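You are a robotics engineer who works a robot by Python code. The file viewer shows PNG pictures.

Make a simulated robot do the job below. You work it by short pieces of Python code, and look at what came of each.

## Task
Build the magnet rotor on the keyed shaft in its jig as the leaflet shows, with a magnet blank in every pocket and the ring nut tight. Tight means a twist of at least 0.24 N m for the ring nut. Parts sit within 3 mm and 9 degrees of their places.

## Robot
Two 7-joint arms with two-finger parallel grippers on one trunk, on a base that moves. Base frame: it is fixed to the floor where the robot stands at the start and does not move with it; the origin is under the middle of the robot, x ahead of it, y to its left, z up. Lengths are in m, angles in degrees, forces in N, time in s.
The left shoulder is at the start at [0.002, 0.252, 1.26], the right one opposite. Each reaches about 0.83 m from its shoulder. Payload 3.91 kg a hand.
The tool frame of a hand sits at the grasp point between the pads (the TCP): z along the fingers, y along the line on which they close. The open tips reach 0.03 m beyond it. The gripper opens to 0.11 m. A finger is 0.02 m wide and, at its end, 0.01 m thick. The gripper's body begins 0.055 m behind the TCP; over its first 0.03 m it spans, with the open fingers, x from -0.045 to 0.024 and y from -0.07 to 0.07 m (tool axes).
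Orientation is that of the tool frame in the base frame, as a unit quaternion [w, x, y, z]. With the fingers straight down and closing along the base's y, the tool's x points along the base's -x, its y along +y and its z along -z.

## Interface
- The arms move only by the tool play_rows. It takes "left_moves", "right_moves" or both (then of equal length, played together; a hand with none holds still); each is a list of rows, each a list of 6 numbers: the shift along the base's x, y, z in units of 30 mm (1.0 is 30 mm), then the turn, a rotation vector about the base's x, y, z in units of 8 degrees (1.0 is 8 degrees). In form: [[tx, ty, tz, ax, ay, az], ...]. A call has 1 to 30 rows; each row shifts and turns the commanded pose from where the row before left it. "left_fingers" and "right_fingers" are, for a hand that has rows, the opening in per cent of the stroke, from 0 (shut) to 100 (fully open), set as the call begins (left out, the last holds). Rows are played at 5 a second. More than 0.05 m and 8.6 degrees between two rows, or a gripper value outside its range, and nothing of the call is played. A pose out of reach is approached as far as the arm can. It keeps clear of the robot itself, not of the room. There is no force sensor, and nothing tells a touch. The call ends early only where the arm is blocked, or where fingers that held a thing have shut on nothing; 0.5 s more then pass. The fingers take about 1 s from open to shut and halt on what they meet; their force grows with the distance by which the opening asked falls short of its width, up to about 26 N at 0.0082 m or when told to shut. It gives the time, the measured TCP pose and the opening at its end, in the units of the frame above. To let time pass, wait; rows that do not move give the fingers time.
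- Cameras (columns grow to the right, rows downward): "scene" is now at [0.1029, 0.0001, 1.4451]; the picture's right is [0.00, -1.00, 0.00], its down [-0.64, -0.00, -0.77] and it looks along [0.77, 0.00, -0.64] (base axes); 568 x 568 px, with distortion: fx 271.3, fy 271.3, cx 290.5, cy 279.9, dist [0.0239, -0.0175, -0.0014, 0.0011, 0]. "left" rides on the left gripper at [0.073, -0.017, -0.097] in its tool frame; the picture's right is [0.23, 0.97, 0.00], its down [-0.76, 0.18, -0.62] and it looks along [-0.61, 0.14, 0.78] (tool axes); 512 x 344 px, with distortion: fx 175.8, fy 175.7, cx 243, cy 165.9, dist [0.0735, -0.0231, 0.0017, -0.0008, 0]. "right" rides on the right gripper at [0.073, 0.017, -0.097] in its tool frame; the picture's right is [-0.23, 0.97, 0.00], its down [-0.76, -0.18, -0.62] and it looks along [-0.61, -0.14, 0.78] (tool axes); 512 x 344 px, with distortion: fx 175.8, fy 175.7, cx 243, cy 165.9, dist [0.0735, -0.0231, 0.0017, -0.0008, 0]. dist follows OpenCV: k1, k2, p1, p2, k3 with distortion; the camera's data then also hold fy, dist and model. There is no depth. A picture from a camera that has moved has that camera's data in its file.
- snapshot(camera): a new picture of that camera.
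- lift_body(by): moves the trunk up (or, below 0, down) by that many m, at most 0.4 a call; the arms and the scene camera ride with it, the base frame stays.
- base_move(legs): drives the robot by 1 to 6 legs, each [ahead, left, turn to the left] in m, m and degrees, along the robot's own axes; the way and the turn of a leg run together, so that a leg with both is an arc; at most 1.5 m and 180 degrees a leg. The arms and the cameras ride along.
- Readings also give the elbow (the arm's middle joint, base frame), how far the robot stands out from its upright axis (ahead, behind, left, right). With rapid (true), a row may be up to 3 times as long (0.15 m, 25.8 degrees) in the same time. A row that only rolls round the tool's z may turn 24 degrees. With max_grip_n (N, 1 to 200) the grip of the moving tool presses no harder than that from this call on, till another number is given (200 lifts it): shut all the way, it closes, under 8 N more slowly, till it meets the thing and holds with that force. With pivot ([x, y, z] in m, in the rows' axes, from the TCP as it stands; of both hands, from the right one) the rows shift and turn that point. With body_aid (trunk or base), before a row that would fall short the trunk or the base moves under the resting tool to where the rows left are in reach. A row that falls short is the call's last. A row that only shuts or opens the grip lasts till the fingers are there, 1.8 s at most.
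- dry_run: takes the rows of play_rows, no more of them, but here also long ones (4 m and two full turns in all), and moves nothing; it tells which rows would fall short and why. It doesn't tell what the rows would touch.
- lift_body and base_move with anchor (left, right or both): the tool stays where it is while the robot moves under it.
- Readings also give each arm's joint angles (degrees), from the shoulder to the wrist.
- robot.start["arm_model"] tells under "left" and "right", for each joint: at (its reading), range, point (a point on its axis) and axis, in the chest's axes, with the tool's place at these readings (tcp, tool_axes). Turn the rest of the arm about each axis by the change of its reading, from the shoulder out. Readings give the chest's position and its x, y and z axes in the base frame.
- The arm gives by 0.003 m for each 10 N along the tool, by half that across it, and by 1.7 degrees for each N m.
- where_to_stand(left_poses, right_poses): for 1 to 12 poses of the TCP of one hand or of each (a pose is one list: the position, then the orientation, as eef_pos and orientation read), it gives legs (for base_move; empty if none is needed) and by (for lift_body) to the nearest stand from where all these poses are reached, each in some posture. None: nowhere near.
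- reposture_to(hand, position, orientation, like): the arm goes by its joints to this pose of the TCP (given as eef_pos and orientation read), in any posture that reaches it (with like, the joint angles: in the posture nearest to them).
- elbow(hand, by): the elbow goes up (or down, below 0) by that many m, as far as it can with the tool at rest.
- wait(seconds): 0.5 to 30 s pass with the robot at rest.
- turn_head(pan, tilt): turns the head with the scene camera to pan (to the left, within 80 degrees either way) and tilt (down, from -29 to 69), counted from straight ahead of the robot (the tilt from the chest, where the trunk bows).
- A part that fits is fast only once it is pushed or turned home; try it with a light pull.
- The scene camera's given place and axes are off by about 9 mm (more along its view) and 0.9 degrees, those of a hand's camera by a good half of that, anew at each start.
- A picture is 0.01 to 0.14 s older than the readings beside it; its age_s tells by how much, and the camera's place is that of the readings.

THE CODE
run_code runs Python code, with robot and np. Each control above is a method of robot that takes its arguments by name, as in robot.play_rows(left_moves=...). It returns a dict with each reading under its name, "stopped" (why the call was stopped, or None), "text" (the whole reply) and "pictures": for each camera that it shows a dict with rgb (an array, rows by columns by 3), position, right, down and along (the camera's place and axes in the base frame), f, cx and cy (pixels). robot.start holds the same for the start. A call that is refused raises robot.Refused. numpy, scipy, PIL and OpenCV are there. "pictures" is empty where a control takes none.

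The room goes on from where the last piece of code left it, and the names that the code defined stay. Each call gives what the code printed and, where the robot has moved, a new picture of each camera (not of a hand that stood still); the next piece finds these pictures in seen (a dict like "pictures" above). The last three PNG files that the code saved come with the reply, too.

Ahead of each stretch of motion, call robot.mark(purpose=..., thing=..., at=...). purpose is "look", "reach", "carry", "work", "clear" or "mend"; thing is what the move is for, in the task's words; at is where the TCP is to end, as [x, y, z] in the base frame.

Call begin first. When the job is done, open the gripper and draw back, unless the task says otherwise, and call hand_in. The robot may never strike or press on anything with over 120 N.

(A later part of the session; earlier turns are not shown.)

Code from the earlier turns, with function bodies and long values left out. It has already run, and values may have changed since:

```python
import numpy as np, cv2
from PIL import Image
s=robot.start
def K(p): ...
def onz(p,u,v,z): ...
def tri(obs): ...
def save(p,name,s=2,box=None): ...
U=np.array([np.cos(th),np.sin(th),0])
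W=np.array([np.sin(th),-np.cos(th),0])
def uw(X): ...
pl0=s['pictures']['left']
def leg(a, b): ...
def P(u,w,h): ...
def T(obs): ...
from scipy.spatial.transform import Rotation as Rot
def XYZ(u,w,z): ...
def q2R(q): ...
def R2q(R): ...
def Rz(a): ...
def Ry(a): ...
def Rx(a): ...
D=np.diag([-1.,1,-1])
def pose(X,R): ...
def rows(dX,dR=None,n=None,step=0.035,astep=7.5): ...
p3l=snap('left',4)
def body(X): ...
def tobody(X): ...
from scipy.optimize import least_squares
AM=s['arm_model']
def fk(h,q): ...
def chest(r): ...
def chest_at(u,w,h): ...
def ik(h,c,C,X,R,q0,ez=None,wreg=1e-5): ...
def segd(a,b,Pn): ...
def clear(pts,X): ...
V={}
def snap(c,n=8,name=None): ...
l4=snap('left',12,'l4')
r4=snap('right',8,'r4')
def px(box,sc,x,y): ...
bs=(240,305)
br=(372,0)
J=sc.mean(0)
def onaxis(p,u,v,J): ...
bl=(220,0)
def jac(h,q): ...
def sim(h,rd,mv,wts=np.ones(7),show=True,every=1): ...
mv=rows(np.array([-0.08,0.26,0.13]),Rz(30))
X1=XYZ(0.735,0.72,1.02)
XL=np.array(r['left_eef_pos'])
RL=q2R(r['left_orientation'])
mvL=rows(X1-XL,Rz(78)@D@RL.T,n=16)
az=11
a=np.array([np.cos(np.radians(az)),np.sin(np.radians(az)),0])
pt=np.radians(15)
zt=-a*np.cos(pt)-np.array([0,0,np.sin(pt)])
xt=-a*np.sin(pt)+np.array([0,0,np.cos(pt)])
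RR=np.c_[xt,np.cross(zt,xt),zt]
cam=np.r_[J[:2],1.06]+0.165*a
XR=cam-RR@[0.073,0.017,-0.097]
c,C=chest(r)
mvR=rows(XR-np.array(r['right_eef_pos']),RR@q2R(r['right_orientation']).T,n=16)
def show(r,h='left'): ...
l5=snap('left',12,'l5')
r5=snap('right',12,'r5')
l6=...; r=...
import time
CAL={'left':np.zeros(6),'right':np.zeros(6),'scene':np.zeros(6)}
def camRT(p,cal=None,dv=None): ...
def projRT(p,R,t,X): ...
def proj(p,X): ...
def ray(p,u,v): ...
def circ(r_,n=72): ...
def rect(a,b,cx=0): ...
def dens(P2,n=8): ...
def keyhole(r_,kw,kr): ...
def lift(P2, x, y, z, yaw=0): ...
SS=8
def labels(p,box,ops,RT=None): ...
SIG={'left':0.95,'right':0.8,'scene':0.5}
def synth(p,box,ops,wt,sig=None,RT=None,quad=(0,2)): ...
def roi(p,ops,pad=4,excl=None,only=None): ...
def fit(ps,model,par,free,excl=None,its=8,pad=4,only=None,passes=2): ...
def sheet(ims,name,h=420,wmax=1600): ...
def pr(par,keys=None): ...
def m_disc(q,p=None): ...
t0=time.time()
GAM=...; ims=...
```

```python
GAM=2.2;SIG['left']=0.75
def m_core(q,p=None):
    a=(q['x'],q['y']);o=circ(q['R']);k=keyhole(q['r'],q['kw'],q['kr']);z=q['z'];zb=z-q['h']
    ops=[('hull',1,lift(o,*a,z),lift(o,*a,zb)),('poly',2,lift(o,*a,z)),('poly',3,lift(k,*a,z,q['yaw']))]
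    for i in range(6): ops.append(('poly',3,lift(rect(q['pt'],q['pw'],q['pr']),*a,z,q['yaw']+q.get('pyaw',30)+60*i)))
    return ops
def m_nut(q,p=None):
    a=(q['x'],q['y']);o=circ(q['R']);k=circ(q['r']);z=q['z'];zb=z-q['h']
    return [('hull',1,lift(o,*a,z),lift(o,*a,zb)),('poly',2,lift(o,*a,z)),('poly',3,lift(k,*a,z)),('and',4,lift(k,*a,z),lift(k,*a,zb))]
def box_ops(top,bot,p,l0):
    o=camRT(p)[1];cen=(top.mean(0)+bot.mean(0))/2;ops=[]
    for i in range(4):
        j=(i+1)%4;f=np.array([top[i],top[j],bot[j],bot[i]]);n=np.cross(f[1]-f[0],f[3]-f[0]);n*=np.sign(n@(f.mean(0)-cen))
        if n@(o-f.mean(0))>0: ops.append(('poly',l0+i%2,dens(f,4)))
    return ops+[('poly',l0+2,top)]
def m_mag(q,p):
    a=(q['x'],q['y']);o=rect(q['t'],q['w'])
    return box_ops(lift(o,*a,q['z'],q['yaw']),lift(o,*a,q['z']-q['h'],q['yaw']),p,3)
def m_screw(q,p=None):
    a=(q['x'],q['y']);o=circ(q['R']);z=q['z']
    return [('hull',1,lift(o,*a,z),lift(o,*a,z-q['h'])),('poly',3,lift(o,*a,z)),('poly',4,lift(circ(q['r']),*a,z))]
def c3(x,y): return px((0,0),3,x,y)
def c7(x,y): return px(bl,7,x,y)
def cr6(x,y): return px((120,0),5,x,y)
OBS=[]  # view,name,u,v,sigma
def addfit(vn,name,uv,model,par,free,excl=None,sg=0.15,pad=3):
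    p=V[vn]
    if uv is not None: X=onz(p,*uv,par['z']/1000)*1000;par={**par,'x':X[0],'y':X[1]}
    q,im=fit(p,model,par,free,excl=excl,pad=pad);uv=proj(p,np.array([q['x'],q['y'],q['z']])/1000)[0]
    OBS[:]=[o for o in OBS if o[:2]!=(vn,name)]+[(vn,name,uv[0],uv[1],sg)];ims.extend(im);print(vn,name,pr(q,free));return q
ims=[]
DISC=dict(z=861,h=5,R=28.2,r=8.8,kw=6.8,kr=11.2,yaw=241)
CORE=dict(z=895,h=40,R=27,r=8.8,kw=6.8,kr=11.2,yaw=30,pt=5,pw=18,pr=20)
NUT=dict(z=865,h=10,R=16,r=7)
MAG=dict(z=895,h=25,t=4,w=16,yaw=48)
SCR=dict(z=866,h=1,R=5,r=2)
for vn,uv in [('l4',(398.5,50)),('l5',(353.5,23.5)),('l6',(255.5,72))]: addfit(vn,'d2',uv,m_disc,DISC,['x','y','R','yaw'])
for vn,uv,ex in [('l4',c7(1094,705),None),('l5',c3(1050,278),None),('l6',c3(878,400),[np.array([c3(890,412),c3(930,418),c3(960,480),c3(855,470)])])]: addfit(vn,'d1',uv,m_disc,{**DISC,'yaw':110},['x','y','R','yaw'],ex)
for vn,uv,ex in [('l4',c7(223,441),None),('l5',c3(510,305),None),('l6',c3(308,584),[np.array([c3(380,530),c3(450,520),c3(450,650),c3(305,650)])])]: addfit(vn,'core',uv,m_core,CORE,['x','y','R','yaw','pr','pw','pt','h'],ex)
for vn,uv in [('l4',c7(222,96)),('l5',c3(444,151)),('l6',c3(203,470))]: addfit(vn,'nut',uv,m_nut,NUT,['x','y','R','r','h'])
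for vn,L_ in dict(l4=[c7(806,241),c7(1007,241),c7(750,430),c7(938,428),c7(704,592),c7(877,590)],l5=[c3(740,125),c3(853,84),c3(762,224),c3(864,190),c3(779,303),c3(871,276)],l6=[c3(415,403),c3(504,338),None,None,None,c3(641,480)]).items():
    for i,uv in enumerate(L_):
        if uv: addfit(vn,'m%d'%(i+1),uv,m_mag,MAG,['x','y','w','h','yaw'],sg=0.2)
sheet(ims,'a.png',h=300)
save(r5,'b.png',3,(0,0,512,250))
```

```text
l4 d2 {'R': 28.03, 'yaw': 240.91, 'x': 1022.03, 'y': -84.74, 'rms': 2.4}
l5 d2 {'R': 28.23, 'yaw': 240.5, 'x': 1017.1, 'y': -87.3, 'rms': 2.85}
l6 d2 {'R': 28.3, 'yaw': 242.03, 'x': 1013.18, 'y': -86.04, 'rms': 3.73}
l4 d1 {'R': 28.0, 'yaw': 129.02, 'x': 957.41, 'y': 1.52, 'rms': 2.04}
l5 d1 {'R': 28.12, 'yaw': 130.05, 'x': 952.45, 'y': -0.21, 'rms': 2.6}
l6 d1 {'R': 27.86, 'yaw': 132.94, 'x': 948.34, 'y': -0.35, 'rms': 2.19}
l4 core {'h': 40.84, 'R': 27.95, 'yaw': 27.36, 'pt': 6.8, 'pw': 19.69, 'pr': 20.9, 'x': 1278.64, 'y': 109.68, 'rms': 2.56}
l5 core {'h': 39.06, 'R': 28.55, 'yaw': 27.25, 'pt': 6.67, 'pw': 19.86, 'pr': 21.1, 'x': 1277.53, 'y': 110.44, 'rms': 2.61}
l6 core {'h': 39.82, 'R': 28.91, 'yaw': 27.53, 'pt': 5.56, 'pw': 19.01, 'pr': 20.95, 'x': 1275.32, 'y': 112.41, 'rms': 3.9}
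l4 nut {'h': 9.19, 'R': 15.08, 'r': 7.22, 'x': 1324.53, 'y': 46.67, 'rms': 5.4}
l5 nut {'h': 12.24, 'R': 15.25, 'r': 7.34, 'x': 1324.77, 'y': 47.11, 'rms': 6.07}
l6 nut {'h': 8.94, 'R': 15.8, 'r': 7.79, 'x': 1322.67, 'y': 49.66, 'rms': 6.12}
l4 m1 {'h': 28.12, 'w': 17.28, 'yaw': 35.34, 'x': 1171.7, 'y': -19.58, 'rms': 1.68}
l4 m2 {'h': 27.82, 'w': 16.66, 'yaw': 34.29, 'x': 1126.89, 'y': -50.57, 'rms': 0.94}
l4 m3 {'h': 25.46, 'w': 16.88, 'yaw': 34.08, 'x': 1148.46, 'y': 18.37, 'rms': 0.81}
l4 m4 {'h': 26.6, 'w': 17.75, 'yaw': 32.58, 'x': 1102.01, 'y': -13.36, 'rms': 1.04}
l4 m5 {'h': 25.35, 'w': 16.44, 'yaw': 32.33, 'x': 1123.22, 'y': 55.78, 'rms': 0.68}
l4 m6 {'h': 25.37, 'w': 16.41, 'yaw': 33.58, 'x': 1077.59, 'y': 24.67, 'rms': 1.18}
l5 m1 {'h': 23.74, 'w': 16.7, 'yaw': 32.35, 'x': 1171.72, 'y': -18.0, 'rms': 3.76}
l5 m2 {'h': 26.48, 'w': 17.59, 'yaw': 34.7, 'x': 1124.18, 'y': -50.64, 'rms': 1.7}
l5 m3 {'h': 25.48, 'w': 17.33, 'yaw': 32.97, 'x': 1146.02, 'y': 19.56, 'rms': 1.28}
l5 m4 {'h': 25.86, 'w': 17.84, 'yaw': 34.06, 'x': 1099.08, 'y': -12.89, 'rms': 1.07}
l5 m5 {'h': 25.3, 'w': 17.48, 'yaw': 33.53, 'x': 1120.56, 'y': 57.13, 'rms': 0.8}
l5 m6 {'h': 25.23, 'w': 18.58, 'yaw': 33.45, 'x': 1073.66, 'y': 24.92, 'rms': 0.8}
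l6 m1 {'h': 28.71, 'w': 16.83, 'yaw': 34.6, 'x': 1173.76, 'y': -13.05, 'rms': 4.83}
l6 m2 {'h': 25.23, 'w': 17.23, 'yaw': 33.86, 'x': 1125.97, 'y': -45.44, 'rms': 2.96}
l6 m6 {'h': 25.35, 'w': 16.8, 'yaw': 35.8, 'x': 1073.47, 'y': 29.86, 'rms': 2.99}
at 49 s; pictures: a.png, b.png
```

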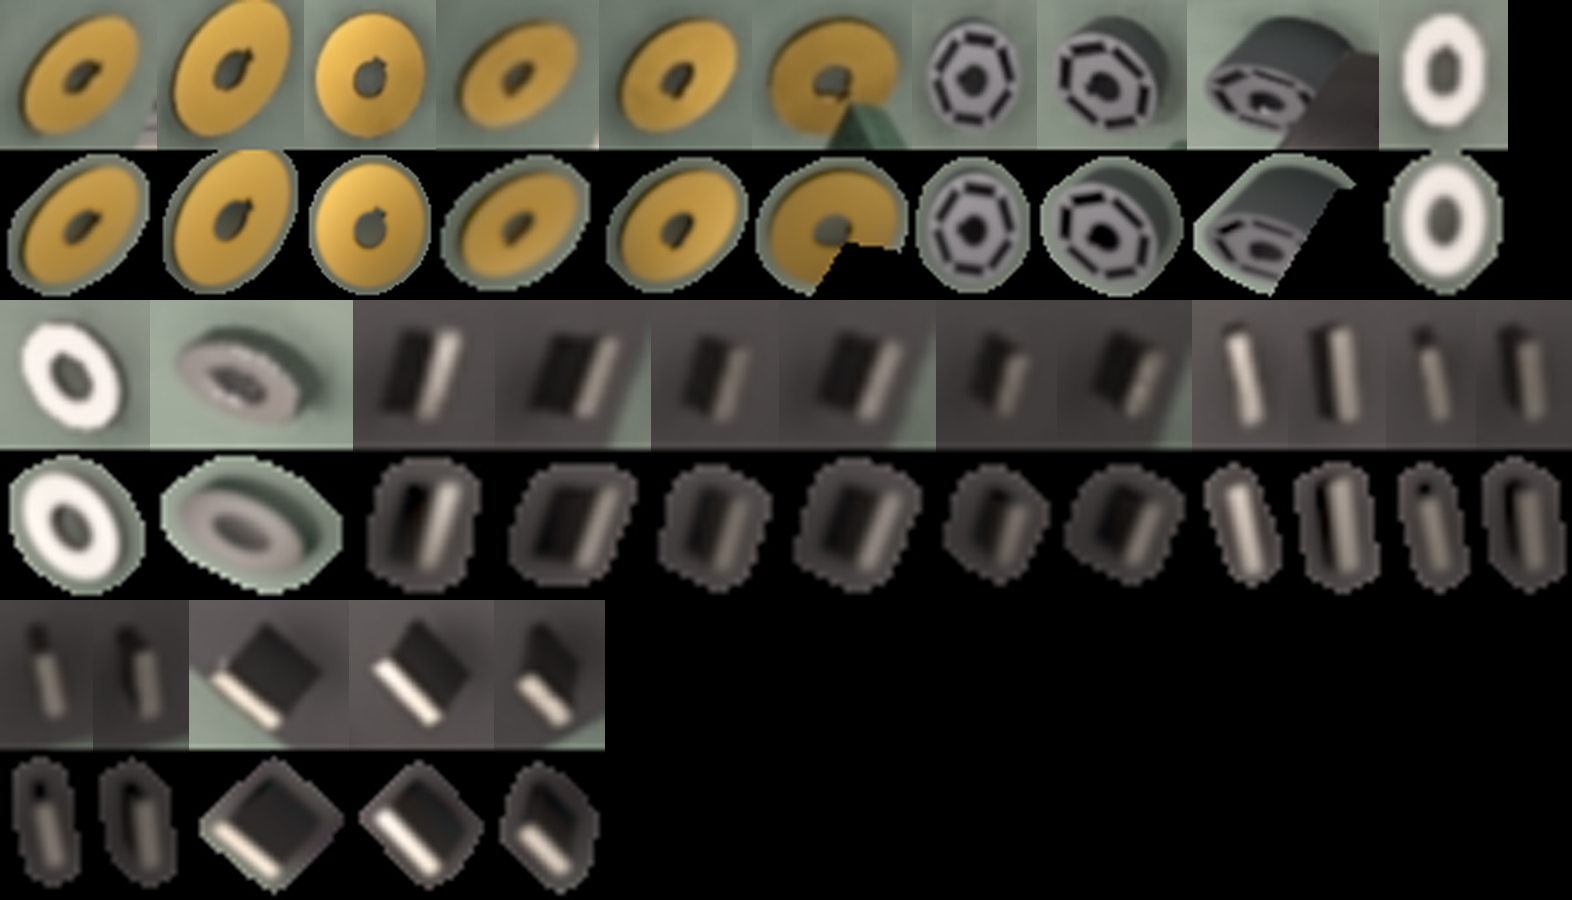

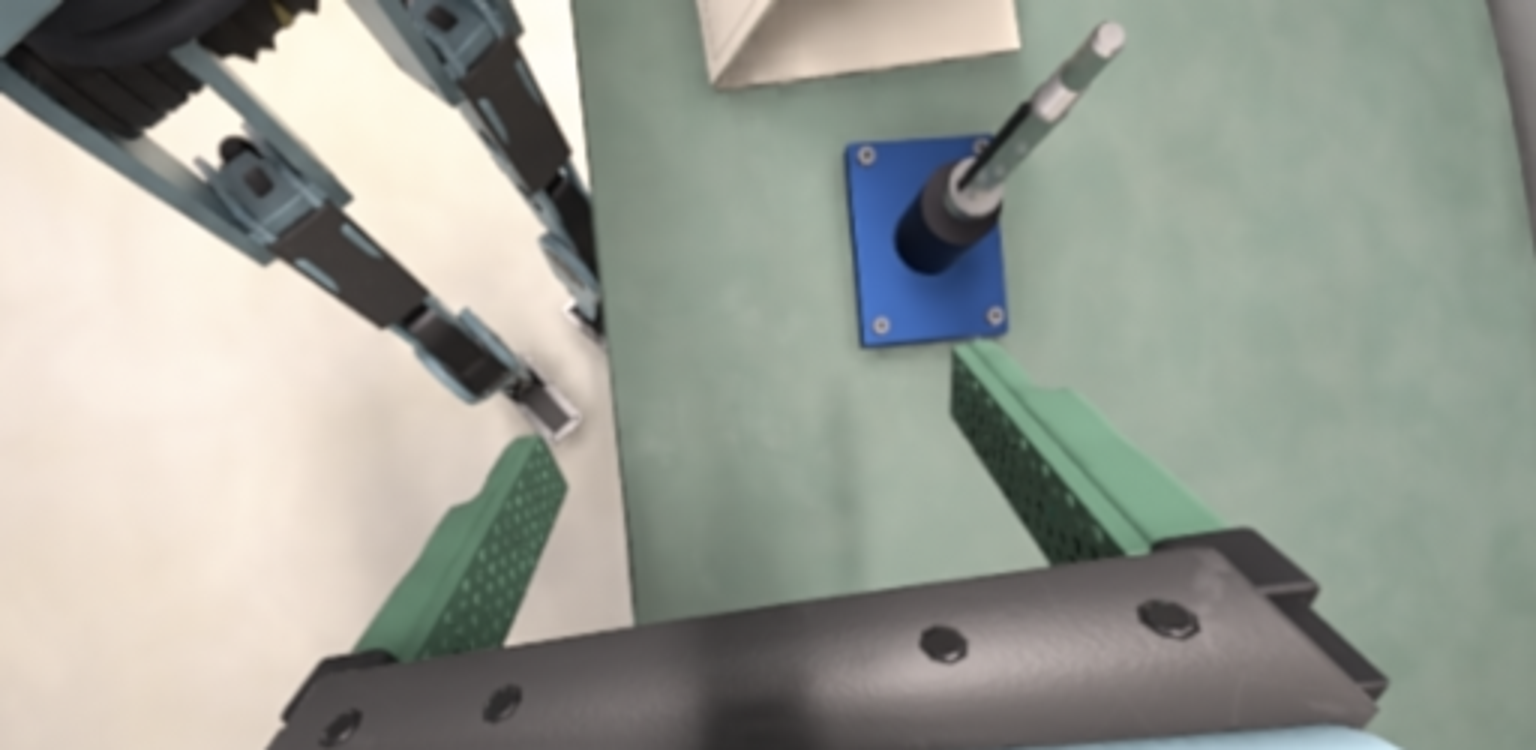

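```python
ims=[]
for vn,d in dict(r4=dict(sFR=px(br,8,191,240),sBR=px(br,8,406,417)),r5=dict(sFR=c3(881,325),sBR=c3(995,315),sFL=c3(866,155)),r6=dict(sFR=cr6(764,929),sBR=cr6(979,773),sFL=cr6(554,715)),l5=dict(sBL=c3(81,145)),
    s4={k:px(bs,10,*a) for k,a in zip(['sFR','sBR','sBL','sFL'],[(801,569),(660,323),(264,474),(384,750)])}).items():
    for n,uv in d.items(): addfit(vn,n,uv,m_screw,SCR,['x','y','R'],pad=1,sg=0.2)
addfit('r6','core',cr6(781,196),m_core,{**CORE,'R':28,'yaw':27,'pt':6,'pw':19,'pr':21},['x','y'],[np.array([cr6(600,150),cr6(715,150),cr6(740,400),cr6(600,400)])],sg=0.3)
addfit('s4','d1',(39.5,327),m_disc,{**DISC,'yaw':130},['x','y'],sg=0.25)
def addpt(vn,n,uv,sg=0.5): OBS[:]=[o for o in OBS if o[:2]!=(vn,n)]+[(vn,n,uv[0],uv[1],sg)]
addpt('r5','top',c3(1108,38));addpt('r6','top',cr6(668,197));addpt('s4','top',px(bs,10,538,170))
addpt('l5','plate',c3(238,156));addpt('l6','plate',c3(61,518));addpt('r5','plate',c3(1021,48))
addpt('l4','tc',c7(1183,878));addpt('l5','tc',c3(1154,345));addpt('l6','tc',c3(1055,421))
addpt('l4','rk2',c7(1100,100));addpt('l6','rk2',c3(516,213));addpt('l4','rk1',c7(705,102));addpt('l5','rk1',c3(674,69));addpt('l6','rk1',c3(347,355))
addpt('l4','rk3',c7(890,657));addpt('l5','rk3',c3(912,295));addpt('l6','rk3',c3(715,464))
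PTS={};EXTRA=[]
def toolRT(p):
    # nominal tool pose from the camera's given pose
    R,t=camRT(p,np.zeros(6),np.zeros(6));Rc,tc=NOM[p['cam']];Rt=R@Rc.T;return Rt,t-Rt@tc
NOM={}
for h in('left','right'):
    vs=[p for p in V.values() if p['cam']==h]
    Rs=[q2R(p['r'][h+'_orientation']).T@camRT(p,np.zeros(6),np.zeros(6))[0] for p in vs];ts=[q2R(p['r'][h+'_orientation']).T@(p['position']-p['r'][h+'_eef_pos']) for p in vs]
    NOM[h]=(Rot.from_matrix(Rs).mean().as_matrix(),np.mean(ts,0));print(h,np.array(ts),[np.degrees(Rot.from_matrix(x@NOM[h][0].T).as_rotvec()) for x in Rs])
def BA(sp=0.0004,sr=0.1,verbose=True,views=None):
    ob=[o for o in OBS if views is None or o[0] in views]
    names=sorted({o[1] for o in ob});names=[n for n in names if sum(o[1]==n for o in ob)>1];ob=[o for o in ob if o[1] in names]
    vs=sorted({o[0] for o in ob});cams=['left','right','scene']
    for n in names:
        if n not in PTS: PTS[n]=tri([(V[o[0]],o[2],o[3]) for o in ob if o[1]==n])[0]
    g={v:(np.array([names.index(o[1]) for o in ob if o[0]==v]),np.array([o[2:] for o in ob if o[0]==v])) for v in vs}
    x0=np.r_[np.concatenate([CAL[c] for c in cams]),np.zeros(6*len(vs)),np.concatenate([PTS[n] for n in names])];n0=18+6*len(vs)
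    sv=np.r_[[sp]*3,[np.radians(sr)]*3]
    def f(x,ret=False):
        P_=x[n0:].reshape(-1,3);e=[];det={}
        for i,v in enumerate(vs):
            p=V[v];ci=cams.index(p['cam']);dv=x[18+6*i:24+6*i];idx,m=g[v]
            d=projRT(p,*camRT(p,x[6*ci:6*ci+6],dv),P_[idx])-m[:,:2];det[v]=d
            e+=[(d/m[:,2:]).ravel(),dv/sv/(3 if ci==2 else 1)]
        e.append(x[:18]/np.r_[([0.003]*3+[0.006]*3)*2,[0.006]*3+[0.01]*3])
        for fn in EXTRA: e.append(np.ravel(fn({c:x[6*i:6*i+6] for i,c in enumerate(cams)},dict(zip(names,P_)))))
        return det if ret else np.concatenate(e)
    o=least_squares(f,x0,x_scale=1e-3,loss='soft_l1',f_scale=2);x=o.x
    sd=np.sqrt(np.diag(np.linalg.inv(o.jac.T@o.jac)))
    for i,c in enumerate(cams):
        CAL[c]=x[6*i:6*i+6];print(c,np.round(CAL[c][:3]*1000,2),np.round(np.degrees(CAL[c][3:]),2),'sd',np.round(sd[6*i:6*i+3]*1000,2),np.round(np.degrees(sd[6*i+3:6*i+6]),2))
    det=f(x,True)
    for i,v in enumerate(vs):
        V[v]['dv']=x[18+6*i:24+6*i]
        if verbose: print(v,np.round(V[v]['dv'][:3]*1000,2),np.round(np.degrees(V[v]['dv'][3:]),2),'rms',np.round(np.sqrt((det[v]**2).mean()),2),len(det[v]))
    for i,n in enumerate(names):
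        PTS[n]=x[n0+3*i:n0+3*i+3]
        if verbose: print(n,np.round(PTS[n]*1000,1),np.round(sd[n0+3*i:n0+3*i+3]*1000,1))
    print('cost',o.cost,len(o.fun)-len(x))
BA()
```

```text
r4 sFR {'R': 4.94, 'x': 1621.53, 'y': 120.56, 'rms': 2.37}
r4 sBR {'R': 4.87, 'x': 1574.31, 'y': 173.23, 'rms': 2.78}
r5 sFR {'R': 4.56, 'x': 1621.82, 'y': 119.14, 'rms': 1.89}
r5 sBR {'R': 4.42, 'x': 1574.98, 'y': 173.46, 'rms': 2.22}
r5 sFL {'R': 4.84, 'x': 1546.22, 'y': 51.29, 'rms': 2.01}
r6 sFR {'R': 5.01, 'x': 1622.71, 'y': 118.55, 'rms': 5.02}
r6 sBR {'R': 5.02, 'x': 1575.21, 'y': 172.37, 'rms': 3.61}
r6 sFL {'R': 4.47, 'x': 1547.9, 'y': 50.85, 'rms': 2.5}
l5 sBL {'R': 4.71, 'x': 1511.75, 'y': 106.62, 'rms': 4.07}
s4 sFR {'R': 4.44, 'x': 1629.01, 'y': 111.31, 'rms': 5.98}
s4 sBR {'R': 4.6, 'x': 1581.32, 'y': 165.84, 'rms': 6.04}
s4 sBL {'R': 4.79, 'x': 1503.41, 'y': 97.58, 'rms': 5.2}
s4 sFL {'R': 4.48, 'x': 1551.57, 'y': 42.46, 'rms': 3.71}
r6 core {'x': 1276.43, 'y': 114.21, 'rms': 5.63}
s4 d1 {'x': 922.89, 'y': -1.26, 'rms': 17.7}
left [[ 0.0744 -0.0156 -0.0976]
 [ 0.074  -0.0169 -0.0993]
 [ 0.074  -0.0171 -0.0973]] [array([ 0.0135, -0.0961,  0.0175]), array([0.0496, 0.0838, 0.0876]), array([-0.0632,  0.0123, -0.105 ])]
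right [[ 0.073   0.0158 -0.0966]
 [ 0.072   0.0182 -0.0997]
 [ 0.0733  0.0168 -0.0991]] [array([ 0.0238,  0.047 , -0.0435]), array([-0.0349,  0.0403,  0.0588]), array([ 0.0111, -0.0873, -0.0153])]
left [-3.37 -0.6  -1.  ] [-0.43  0.3   0.63] sd [2.2  1.9  2.41] [0.25 0.2  0.15]
right [-1.6   1.25 -1.38] [ 0.05 -0.16 -0.17] sd [2.03 1.29 1.81] [0.23 0.2  0.21]
scene [-6.43 -2.24 17.69] [ 0.01  0.45 -0.74] sd [3.83 3.73 4.27] [0.37 0.37 0.33]
l4 [-0.04  0.25 -0.39] [0.04 0.03 0.05] rms 0.14 14
l5 [-0.02 -0.37  1.03] [-0.04  0.04  0.02] rms 0.16 15
l6 [ 0.01  0.09 -0.32] [-0.03 -0.05 -0.03] rms 0.17 12
r4 [ 0.03 -0.03 -0.08] [0.03 0.02 0.02] rms 0.1 2
r5 [0.02 0.09 0.11] [-0.07 -0.   -0.02] rms 0.27 5
r6 [-0.08 -0.04 -0.05] [ 0.05 -0.03 -0.02] rms 0.12 5
s4 [-0.23 -0.09  0.4 ] [ 0.    0.12 -0.18] rms 0.08 6
core [1276.5  110.4  896.5] [2.1 1.3 1.7]
d1 [948.6   3.1 860. ] [2.  1.7 2.3]
d2 [1014.1  -84.7  860.2] [2.1 1.8 2.4]
m1 [1170.9  -17.1  902.7] [2.1 1.5 1.9]
m2 [1124.7  -48.3  902.2] [2.1 1.6 2. ]
m3 [1146.1   20.3  900.5] [2.1 1.5 2.3]
m4 [1099.6  -11.2  900.7] [2.1 1.6 2.4]
m5 [1121.1   57.6  900.4] [2.  1.4 2.3]
m6 [1074.8   26.6  900.9] [2.  1.5 2. ]
nut [1321.8   47.2  866.8] [2.2 1.5 1.8]
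plate [1432.4   87.3  859.9] [2.1 1.6 1.8]
rk1 [1209.6  -27.   875.8] [2.2 1.6 2.2]
rk2 [1118.2  -88.3  872.7] [2.2 1.7 2.5]
rk3 [1037.5   34.   876.3] [2.1 1.7 2.5]
sBL [1505.1  104.3  868.2] [1.6 1.8 2.4]
sBR [1581.2  169.4  872.8] [1.7 1.4 2.1]
sFL [1552.5   50.   870.7] [1.6 1.5 2.1]
sFR [1627.6  117.2  872.8] [1.6 1.5 2.1]
tc [841.1  21.3 850.1] [2.6 2.  3.2]
top [1565.5  109.6 1004.1] [1.7 1.4 1.8]
cost 34.49467260467607 58
at 49 s; pictures: none, as the robot has not moved
```

```python
def lookat(h):
    t=np.array([0.073,-0.017 if h=='left' else 0.017,-0.097]);return t
for h in NOM: print(h,NOM[h][0],NOM[h][1],-NOM[h][0][:,2]*0.1226)
for h in NOM: NOM[h]=(NOM[h][0],lookat(h))
def cam_in_tool(h,cal=None):
    c=CAL[h] if cal is None else cal;R,t=NOM[h];return R@cv2.Rodrigues(c[3:])[0],t+R@c[:3]
def overlay(p,box,sc,curves,name=None,col=(255,0,0)):
    im=np.array(Image.fromarray(p['rgb']).crop(box).resize(((box[2]-box[0])*sc,(box[3]-box[1])*sc),Image.BICUBIC))
    for c_ in curves: cv2.polylines(im,[np.round(((np.array(c_)-box[:2]+.5)*sc-.5)*16).astype(np.int32)],True,col,1,cv2.LINE_AA,4)
    if name: Image.fromarray(im).save(name)
    return im
def fingers(p,h,gap):
    cs=[]
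    for sg in(-1,1):
        y=sg*gap/2
        cs.append(np.array([[.01,y,0],[.01,y,.03],[-.01,y,.03],[-.01,y,0]]));cs.append(np.array([[.01,y,0],[.01,y,.03],[.01,y+sg*.01,.03],[.01,y+sg*.01,0]]))
    return [projRT(p,*cam_in_tool(h),c_) for c_ in cs]
a=overlay(p3l,(150,105,350,185),8,fingers(p3l,'left',0.0833));b=overlay(pl0,(150,105,350,185),8,fingers(pl0,'left',0.1099))
Image.fromarray(np.concatenate([a,b])).save('a.png')
overlay(r4,(150,105,350,185),8,fingers(r4,'right',0.1099),'b.png');
```

```text
left [[ 0.2255 -0.7624 -0.6065]
 [ 0.9742  0.1771  0.1396]
 [ 0.001  -0.6223  0.7827]] [ 0.0741 -0.0166 -0.0981] [ 0.0744 -0.0171 -0.096 ]
right [[-0.2279 -0.7627 -0.6052]
 [ 0.9737 -0.1787 -0.1414]
 [-0.0003 -0.6215  0.7834]] [ 0.0728  0.0169 -0.0985] [ 0.0742  0.0173 -0.096 ]
at 49 s; pictures: a.png, b.png
```

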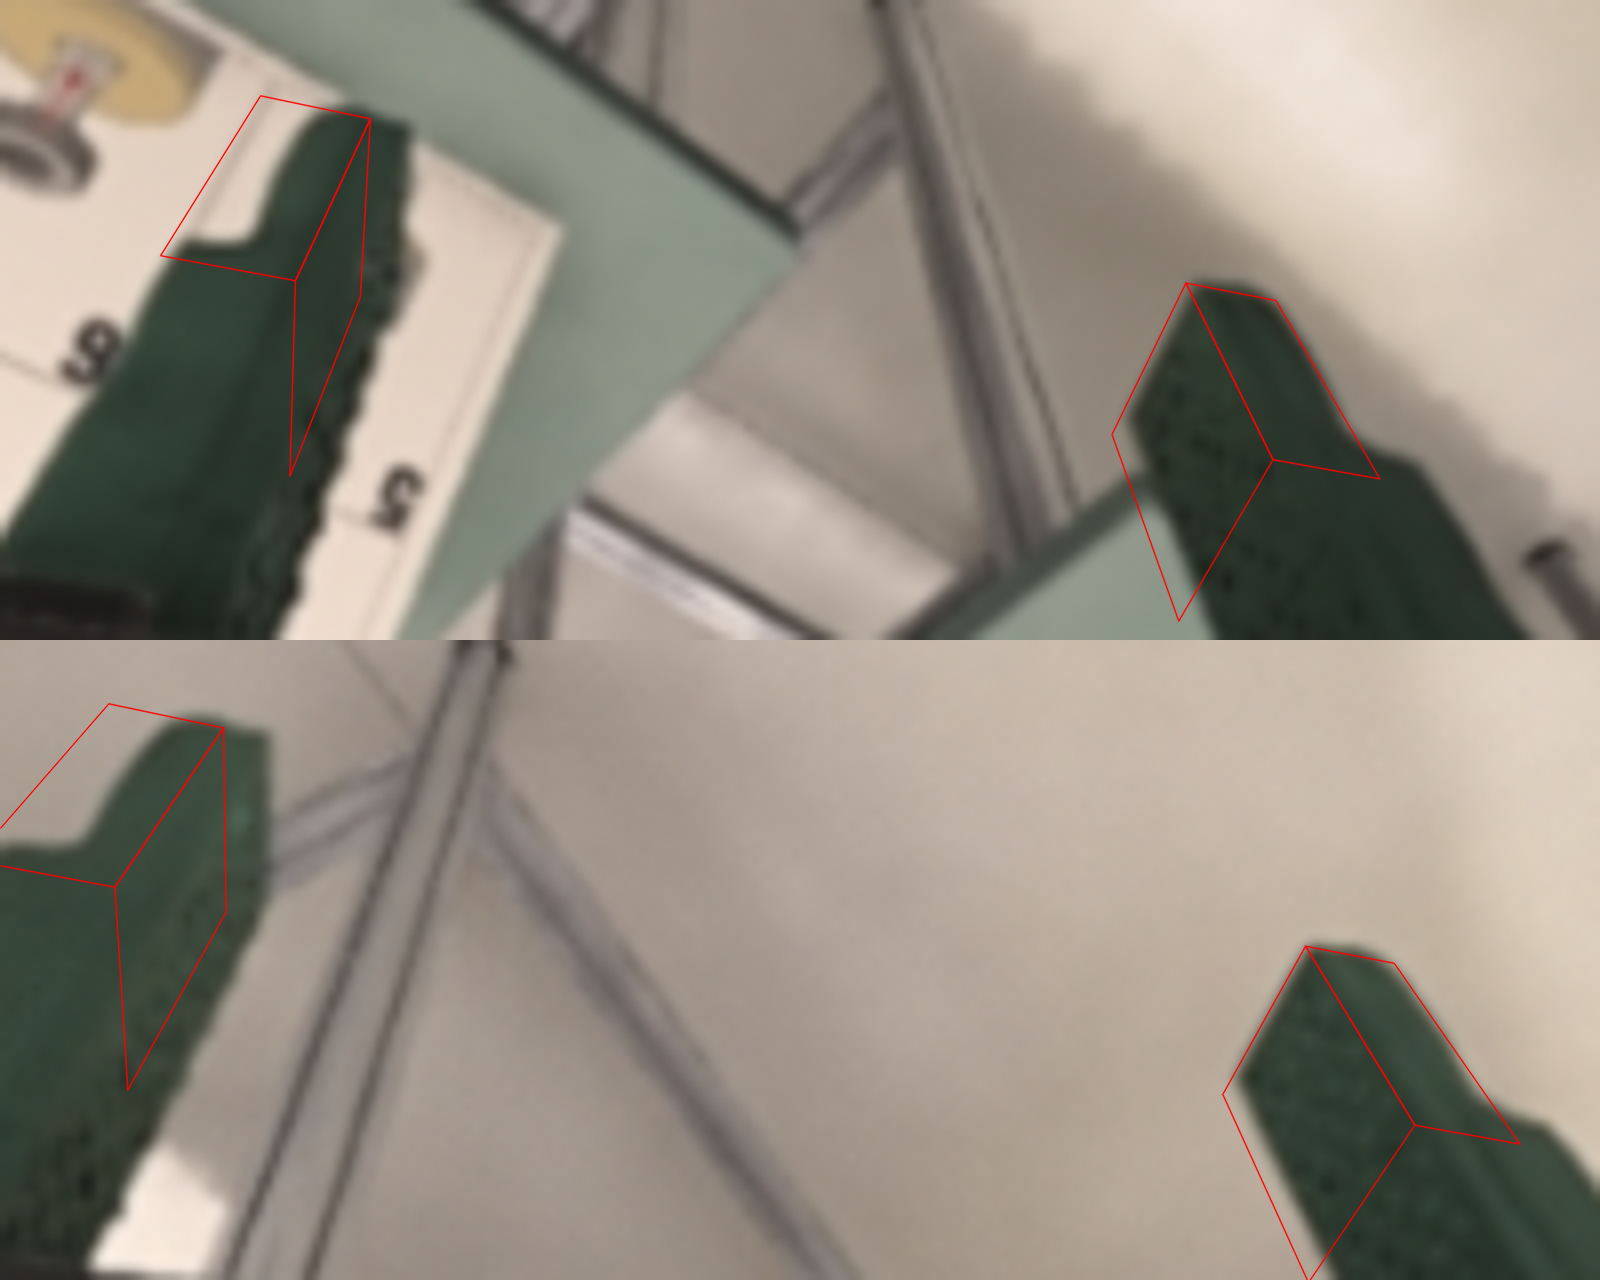

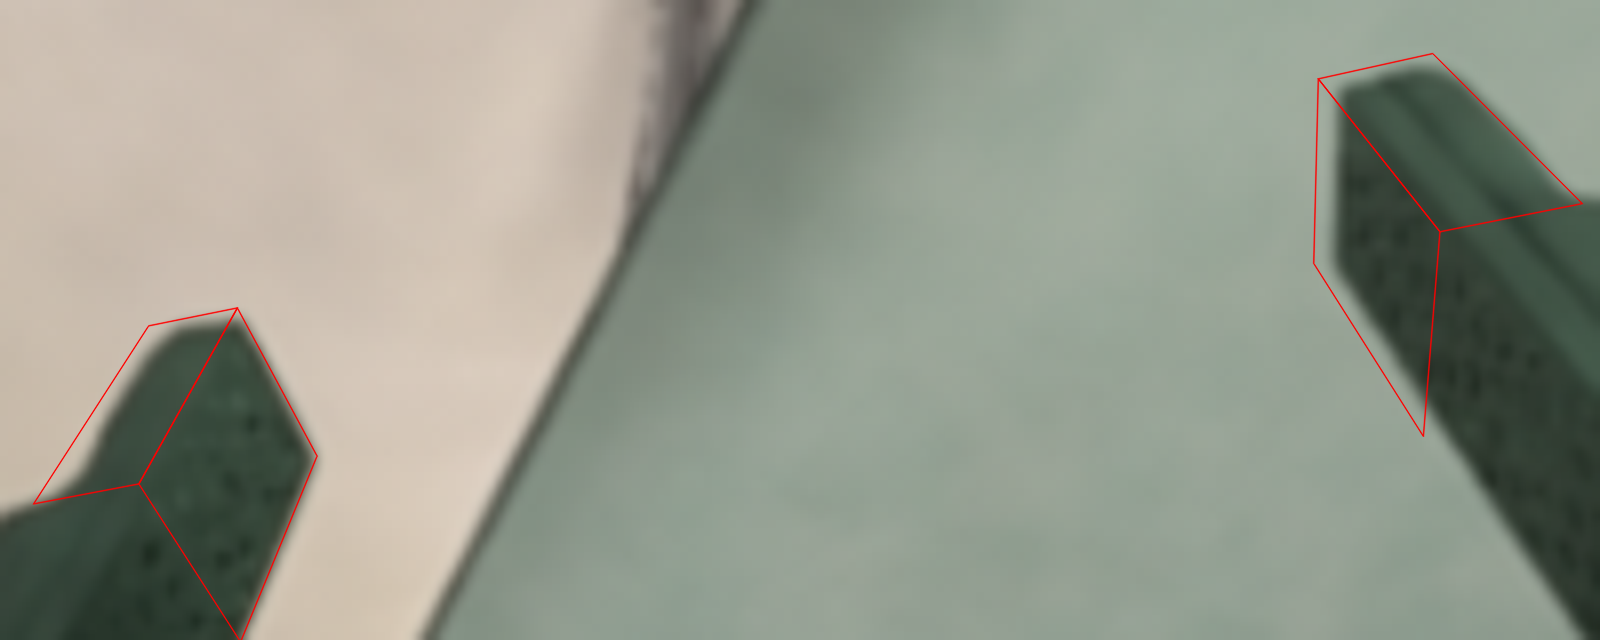

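```python
FT=[('left',0.0833,[(-1,1,413,122),(1,1,1196,283),(1,-1,1127,417)]),('left',0.1099,[(-1,1,271,92),(-1,-1,272,262),(1,1,1311,306),(1,-1,1236,438)]),('right',0.1099,[(-1,1,240,320),(-1,-1,315,458),(1,1,1340,90),(1,-1,1334,265)])]
def e_fing(cal,P_):
    e=[]
    for h,g,L_ in FT:
        X=np.array([[b*0.0094,a*g/2,0.03] for a,b,_,_ in L_]);uv=np.array([px((150,105),8,x,y) for _,_,x,y in L_])
        e.append((projRT(l4,*cam_in_tool(h,cal[h]),X)-uv).ravel()/0.5)
    return np.concatenate(e)
def e_level(cal,P_):
    e=[]
    for g in (['d1','d2'],['m1','m2','m3','m4','m5','m6'],['sBL','sBR','sFL','sFR']):
        z=np.array([P_[n][2] for n in g if n in P_])
        if len(z): e+=list((z-z.mean())/0.0002)
    return np.array(e)
EXTRA[:]=[e_fing,e_level]
OBS[:]=[o for o in OBS if o[:2]!=('s4','d1')];addpt('s4','d1',(39.5,327),1.0)
BA(sp=0.0008);print(np.round(e_fing(CAL,None)*.5,1))
def intool(p,X):
    R,t=camRT(p);Rc,tc=cam_in_tool(p['cam']);return Rc@(R.T@(np.array(X)-t))+tc
def tool(p):
    R,t=camRT(p);Rc,tc=cam_in_tool(p['cam']);Rt=R@Rc.T;return Rt,t-Rt@tc
def ypr(R): return np.round(Rot.from_matrix(R@D.T).as_euler('ZYX',degrees=True),2)
X=PTS['d2']*1000
q,im=fit([l4,l5,l6],m_disc,{**DISC,'x':X[0],'y':X[1],'z':X[2]},['x','y','z','R','r','h','yaw','kr','kw']);print(pr(q));d2=q
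print(tool(l6)[1],ypr(tool(l6)[0]),r['left_eef_pos'],X1)
```

```text
left [-6.96  0.81 -5.65] [-0.39  0.54  0.78] sd [0.55 0.49 0.48] [0.17 0.17 0.12]
right [-3.    0.94  0.79] [ 0.29  0.01 -0.18] sd [0.53 0.49 0.53] [0.18 0.17 0.12]
scene [ 0.61 -0.97 19.81] [-0.02 -0.08 -0.41] sd [3.43 3.74 3.82] [0.37 0.33 0.32]
l4 [-0.04  0.1  -0.85] [ 0.05 -0.02  0.01] rms 0.17 14
l5 [-0.29 -0.76  1.52] [-0.03  0.09  0.07] rms 0.14 15
l6 [ 0.51  0.1  -0.31] [-0.03 -0.02  0.01] rms 0.14 12
r4 [ 0.57 -0.05 -0.71] [0.04 0.08 0.06] rms 0.12 2
r5 [0.31 0.09 0.36] [-0.04  0.01 -0.01] rms 0.21 5
r6 [-0.23  0.53 -0.76] [ 0.01 -0.06 -0.03] rms 0.18 5
s4 [ 0.1  -0.15  1.75] [-0.01 -0.02 -0.11] rms 0.21 6
core [1279.1  109.6  898.4] [0.8 0.8 1.1]
d1 [949.9   1.7 863.9] [1.1 1.  1.5]
d2 [1015.7  -86.5  864. ] [0.9 0.9 1.5]
m1 [1173.3  -18.4  905.1] [0.8 0.7 1. ]
m2 [1126.9  -49.8  905.1] [0.8 0.7 1. ]
m3 [1148.7   19.   905. ] [0.8 0.7 1.1]
m4 [1102.   -12.6  905. ] [0.8 0.8 1.1]
m5 [1123.7   56.3  905. ] [0.8 0.8 1.1]
m6 [1076.8   25.1  904.9] [0.8 0.8 1.1]
nut [1324.6   46.1  868.4] [0.9 0.8 1.2]
plate [1434.2   85.8  862.2] [1.2 0.9 1.2]
rk1 [1211.9  -28.5  878.4] [1.  0.8 1.5]
rk2 [1120.   -90.2  876.1] [1.  0.9 1.7]
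rk3 [1039.2   32.8  879.7] [1.1 1.1 1.9]
sBL [1505.5  101.9  871.9] [1.1 0.8 1.1]
sBR [1579.8  168.2  871.9] [0.9 0.7 1.2]
sFL [1552.4   49.2  871.8] [1.  0.7 1.2]
sFR [1626.4  116.   871.9] [0.8 0.7 1.2]
tc [841.9  19.9 854.5] [2.1 1.4 2.6]
top [1566.5  108.4 1004.3] [1.2 0.7 0.9]
cost 42.92285085121506 92
[-0.1  0.2  0.1 -0.3  0.1  0.3  0.   0.3 -0.3  0.   0.1 -0.4 -0.1  0.1
  0.2 -0.1  0.2  0.3 -0.3 -0.2 -0.3 -0.1]
{'z': 864.05, 'h': 5.68, 'R': 28.61, 'r': 9.07, 'kw': 7.55, 'kr': 11.3, 'yaw': 240.8, 'x': 1015.7, 'y': -86.48, 'rms': 3.13}
[ 1.028  -0.0619  1.0217] [77.99 -0.27  0.01] [1.0288, -0.0609, 1.0211] [ 1.0271 -0.0612  1.02  ]
at 49 s; pictures: none, as the robot has not moved
```

```python
CX=X1.copy();CR=Rz(78)@D;LOG=[]
def mkrows(wps,X,R,step,astep):
    mv=[]
    for w in wps:
        Xn=np.array(w[0],float);Rn=w[1] if np.ndim(w[1]) else Rz(w[1])@D
        mv+=rows(Xn-X,Rn@R.T,n=w[2] if len(w)>2 else None,step=step,astep=astep);X,R=Xn,Rn
    return mv,X,R
def go(wps,step=0.035,astep=8.0,check=True,**kw):
    global r,CX,CR
    mv,X,R=mkrows(wps,CX,CR,step,astep)
    if check:
        o=sim('left',r,mv,show=False);m=np.min([x[1] for x in o],0)
        assert m[0]>0.02 and m[1]>0.012 and m[2]>0.1,m
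    for i in range(0,len(mv),30):
        r=robot.play_rows(left_moves=mv[i:i+30],**kw)
        if r['stopped']: print(r['text']);break
    CX,CR=X,R;show(r);print('   meas-cmd mm',np.round((np.array(r['left_eef_pos'])-CX)*1000,1));LOG.append((CX.copy(),CR.copy(),r))
    assert not r['stopped']
def lsnap(n,k=12):
    p=snap('left',k,n);p['cmd']=(CX.copy(),CR.copy());Rt,t=tool(p);print('   snap-cmd',n,np.round((t-CX)*1000,1),ypr(Rt));return p
robot.mark(purpose="reach",thing="first end disc",at=[1.0157,-0.0865,0.889])
go([([1.0157,-0.0865,0.908],61)],step=0.025)
l7=lsnap('l7');save(l7,'a.png',6,(130,70,370,220))
q,im=fit(l7,m_disc,d2,['x','y','z','r','h','yaw','kr','kw'],pad=2);print(pr(q),intool(l7,np.array([q['x'],q['y'],q['z']])/1000)*1000);sheet(im,'b.png',800)
```

```text
50.6 None left [0.7086 0.7342 0.9069] ypr [61.18 -0.14 -0.22] gap 0.079 [98.2, 117.7, -119.1, 94.9, 87.1, -62.2, -42.8] elbow [0.612 0.991 1.24 ] [-0.515, -0.001]
   meas-cmd mm [ 0.8 -2.7 -1.1]
   snap-cmd l7 [ 0.6 -4.  -0.1] [61.22 -0.15 -0.16]
{'z': 865.36, 'h': 1.94, 'R': 28.61, 'r': 9.19, 'kw': 7.37, 'kr': 11.35, 'yaw': 244.01, 'x': 1016.43, 'y': -87.7, 'rms': 4.5} [-2.4284  1.3677 42.4926]
at 51 s; pictures: scene, left, a.png, b.png
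```

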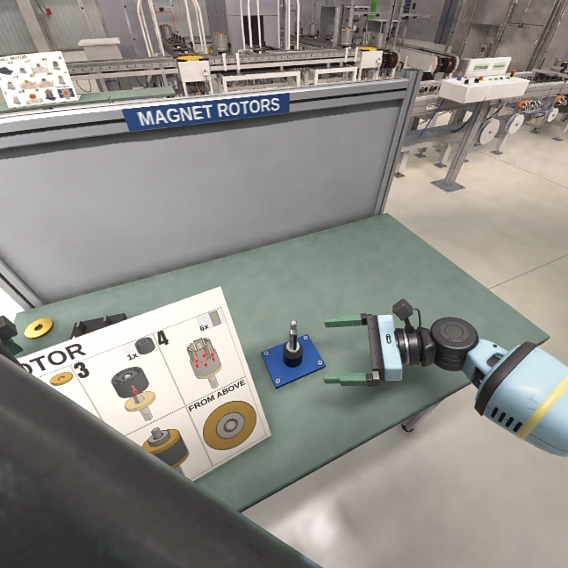

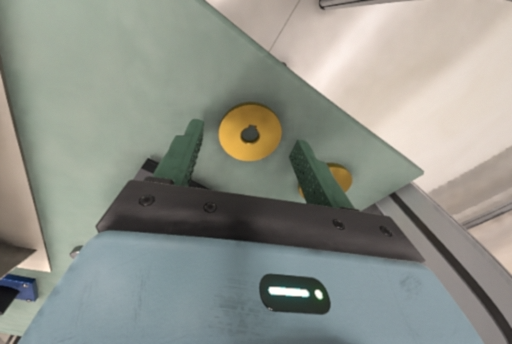

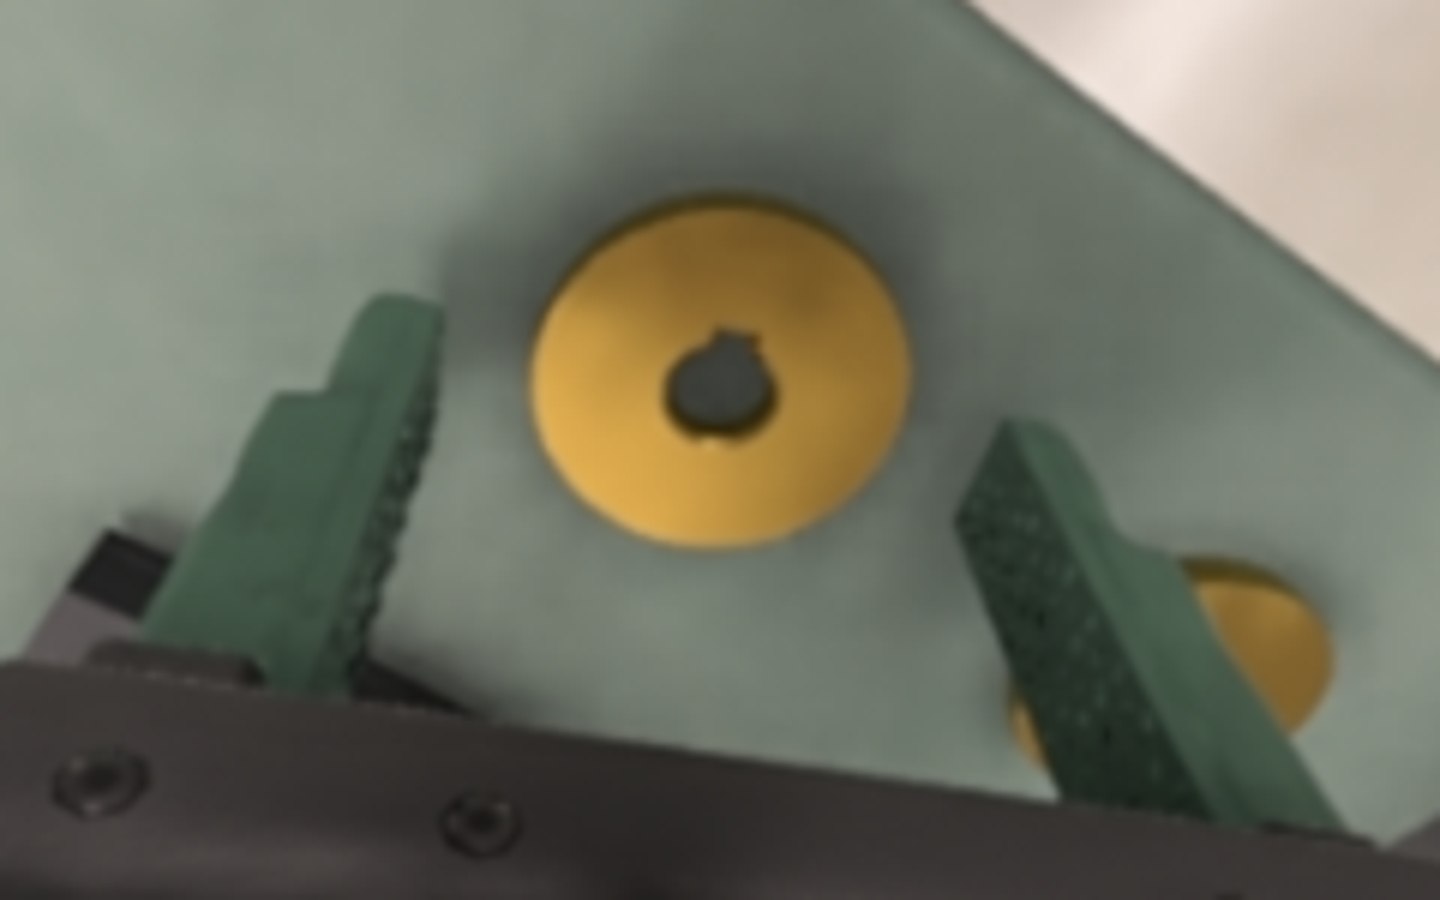

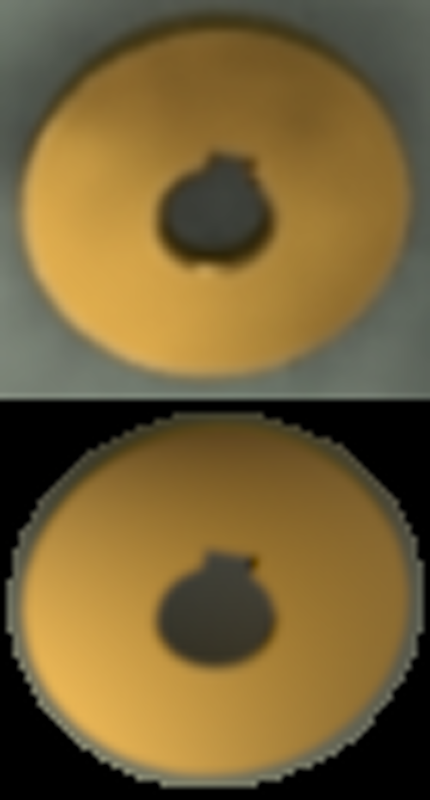

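```python
DEG={0:3,2:5}
def synth(p,box,ops,wt,sig=None,RT=None):
    L=labels(p,box,ops,RT);w_,h_=box[2]-box[0],box[3]-box[1];sig=sig or SIG[p['cam']]
    yy,xx=np.mgrid[0:h_,0:w_];xx=(2*xx/w_-1)[wt];yy=(2*yy/h_-1)[wt];B=[]
    for l in sorted({0}|{o[1] for o in ops}):
        m=cv2.resize((L==l).astype(np.float32),(w_*2,h_*2),interpolation=cv2.INTER_AREA)
        m=cv2.resize(cv2.GaussianBlur(m,(0,0),sig*2),(w_,h_),interpolation=cv2.INTER_AREA)
        if l==0: B+=[(m*cv2.GaussianBlur(1-m,(0,0),4))[wt]]
        m=m[wt];dg=DEG.get(l,1)
        if m.sum()<600: dg=min(dg,2)
        B+=[m*xx**i*yy**j for i in range(dg+1) for j in range(dg+1-i)]
    B=np.stack(B,-1).astype(float);I=255*(p['fl'][box[1]:box[3],box[0]:box[2]]/255)**GAM
    g=np.sqrt(50/(cv2.GaussianBlur(I.mean(2),(0,0),1)[wt]+4))[:,None]
    Bm=B*g;co=np.linalg.solve(Bm.T@Bm+1e-4*np.eye(B.shape[-1]),Bm.T@(I[wt]*g));S=np.zeros_like(I);S[wt]=B@co
    return ((S-I)[wt]*g).ravel(),S,I,L
def tl(p,q): return np.round(intool(p,np.array([q['x'],q['y'],q['z']])/1000)*1000,2)
q7,im=fit(l7,m_disc,{**q,'h':5},['x','y','z','r','h','yaw','kr','kw','sig'][:-1],pad=3);print(pr(q7),tl(l7,q7))
q6,im2=fit([l4,l5,l6],m_disc,d2,['x','y','z','R','r','h','yaw','kr','kw']);print(pr(q6))
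for p in (l4,l5,l6): print(pr(fit(p,m_disc,q6,['x','y','R','r','yaw'])[0]))
sheet(im+im2,'b.png',600)
```

```text
{'z': 865.7, 'h': 2.51, 'R': 28.61, 'r': 9.2, 'kw': 7.12, 'kr': 11.19, 'yaw': 244.04, 'x': 1016.41, 'y': -87.8, 'rms': 2.83} [-2.34  1.34 42.15]
{'z': 864.12, 'h': 6.78, 'R': 28.49, 'r': 9.08, 'kw': 7.65, 'kr': 11.28, 'yaw': 241.24, 'x': 1015.75, 'y': -86.54, 'rms': 2.32}
{'z': 864.12, 'h': 6.78, 'R': 28.57, 'r': 8.93, 'kw': 7.65, 'kr': 11.28, 'yaw': 241.25, 'x': 1015.5, 'y': -86.46, 'rms': 2.5}
{'z': 864.12, 'h': 6.78, 'R': 28.49, 'r': 9.08, 'kw': 7.65, 'kr': 11.28, 'yaw': 241.24, 'x': 1015.75, 'y': -86.54, 'rms': 2.08}
{'z': 864.12, 'h': 6.78, 'R': 28.49, 'r': 9.08, 'kw': 7.65, 'kr': 11.28, 'yaw': 241.24, 'x': 1015.75, 'y': -86.54, 'rms': 2.38}
at 51 s; pictures: b.png
```

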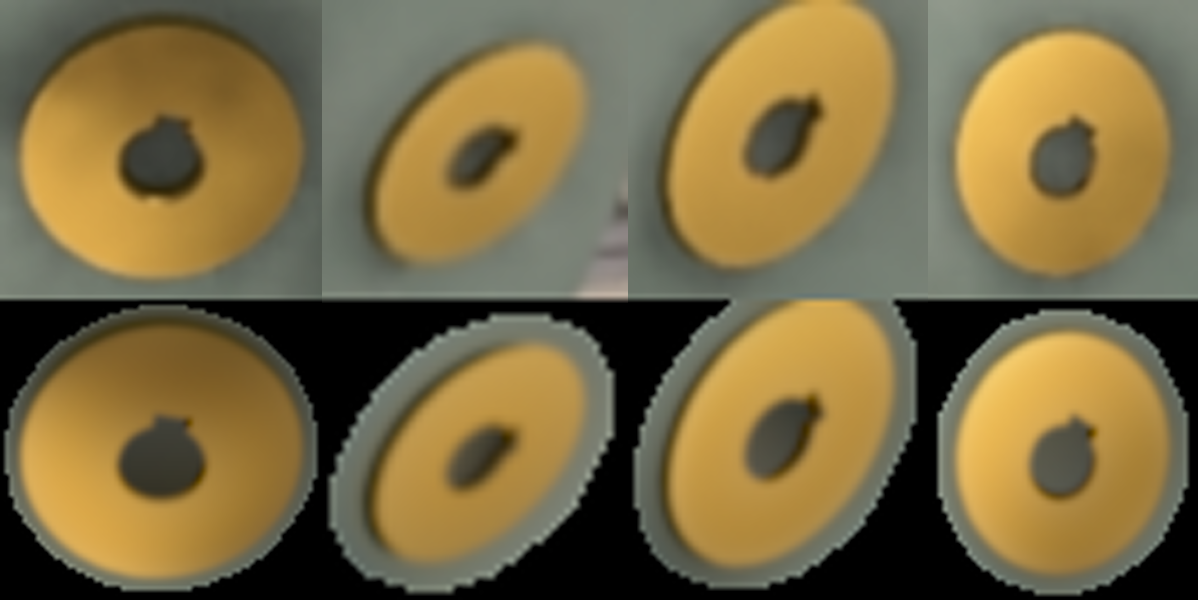

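```python
ims=[]
for h in (2.5,6.5):
    qq={**q7,'h':h};ops=m_disc(qq);b,w=roi(l7,m_disc({**q7,'h':8}),3);e,S,I,L=synth(l7,b,ops,w);print(h,np.sqrt((e**2).mean()))
    G=lambda im:(255*(np.clip(im,0,255)/255)**(1/GAM))
    ims.append(np.concatenate([G(I),G(S),np.clip(128+4*(G(S)-G(I)),0,255)*w[...,None]],1).astype(np.uint8))
sheet(ims,'a.png',500)
print(l7['fl'][98:110,250].round());print(l7['fl'][136:147,252].round())
```

```text
2.5 2.855212
6.5 3.1118555
[[ 83.  88.  80.]
 [ 82.  87.  78.]
 [ 82.  85.  74.]
 [ 75.  75.  60.]
 [ 66.  62.  39.]
 [ 65.  56.  25.]
 [ 81.  65.  25.]
 [112.  88.  41.]
 [123.  94.  43.]
 [124.  93.  40.]
 [124.  93.  40.]
 [123.  92.  39.]]
[[ 60.  63.  58.]
 [ 60.  63.  56.]
 [ 59.  60.  51.]
 [ 54.  53.  39.]
 [ 48.  43.  23.]
 [ 50.  40.  10.]
 [ 78.  59.  17.]
 [125.  96.  41.]
 [159. 123.  56.]
 [181. 140.  65.]
 [187. 145.  65.]]
at 51 s; pictures: a.png
```

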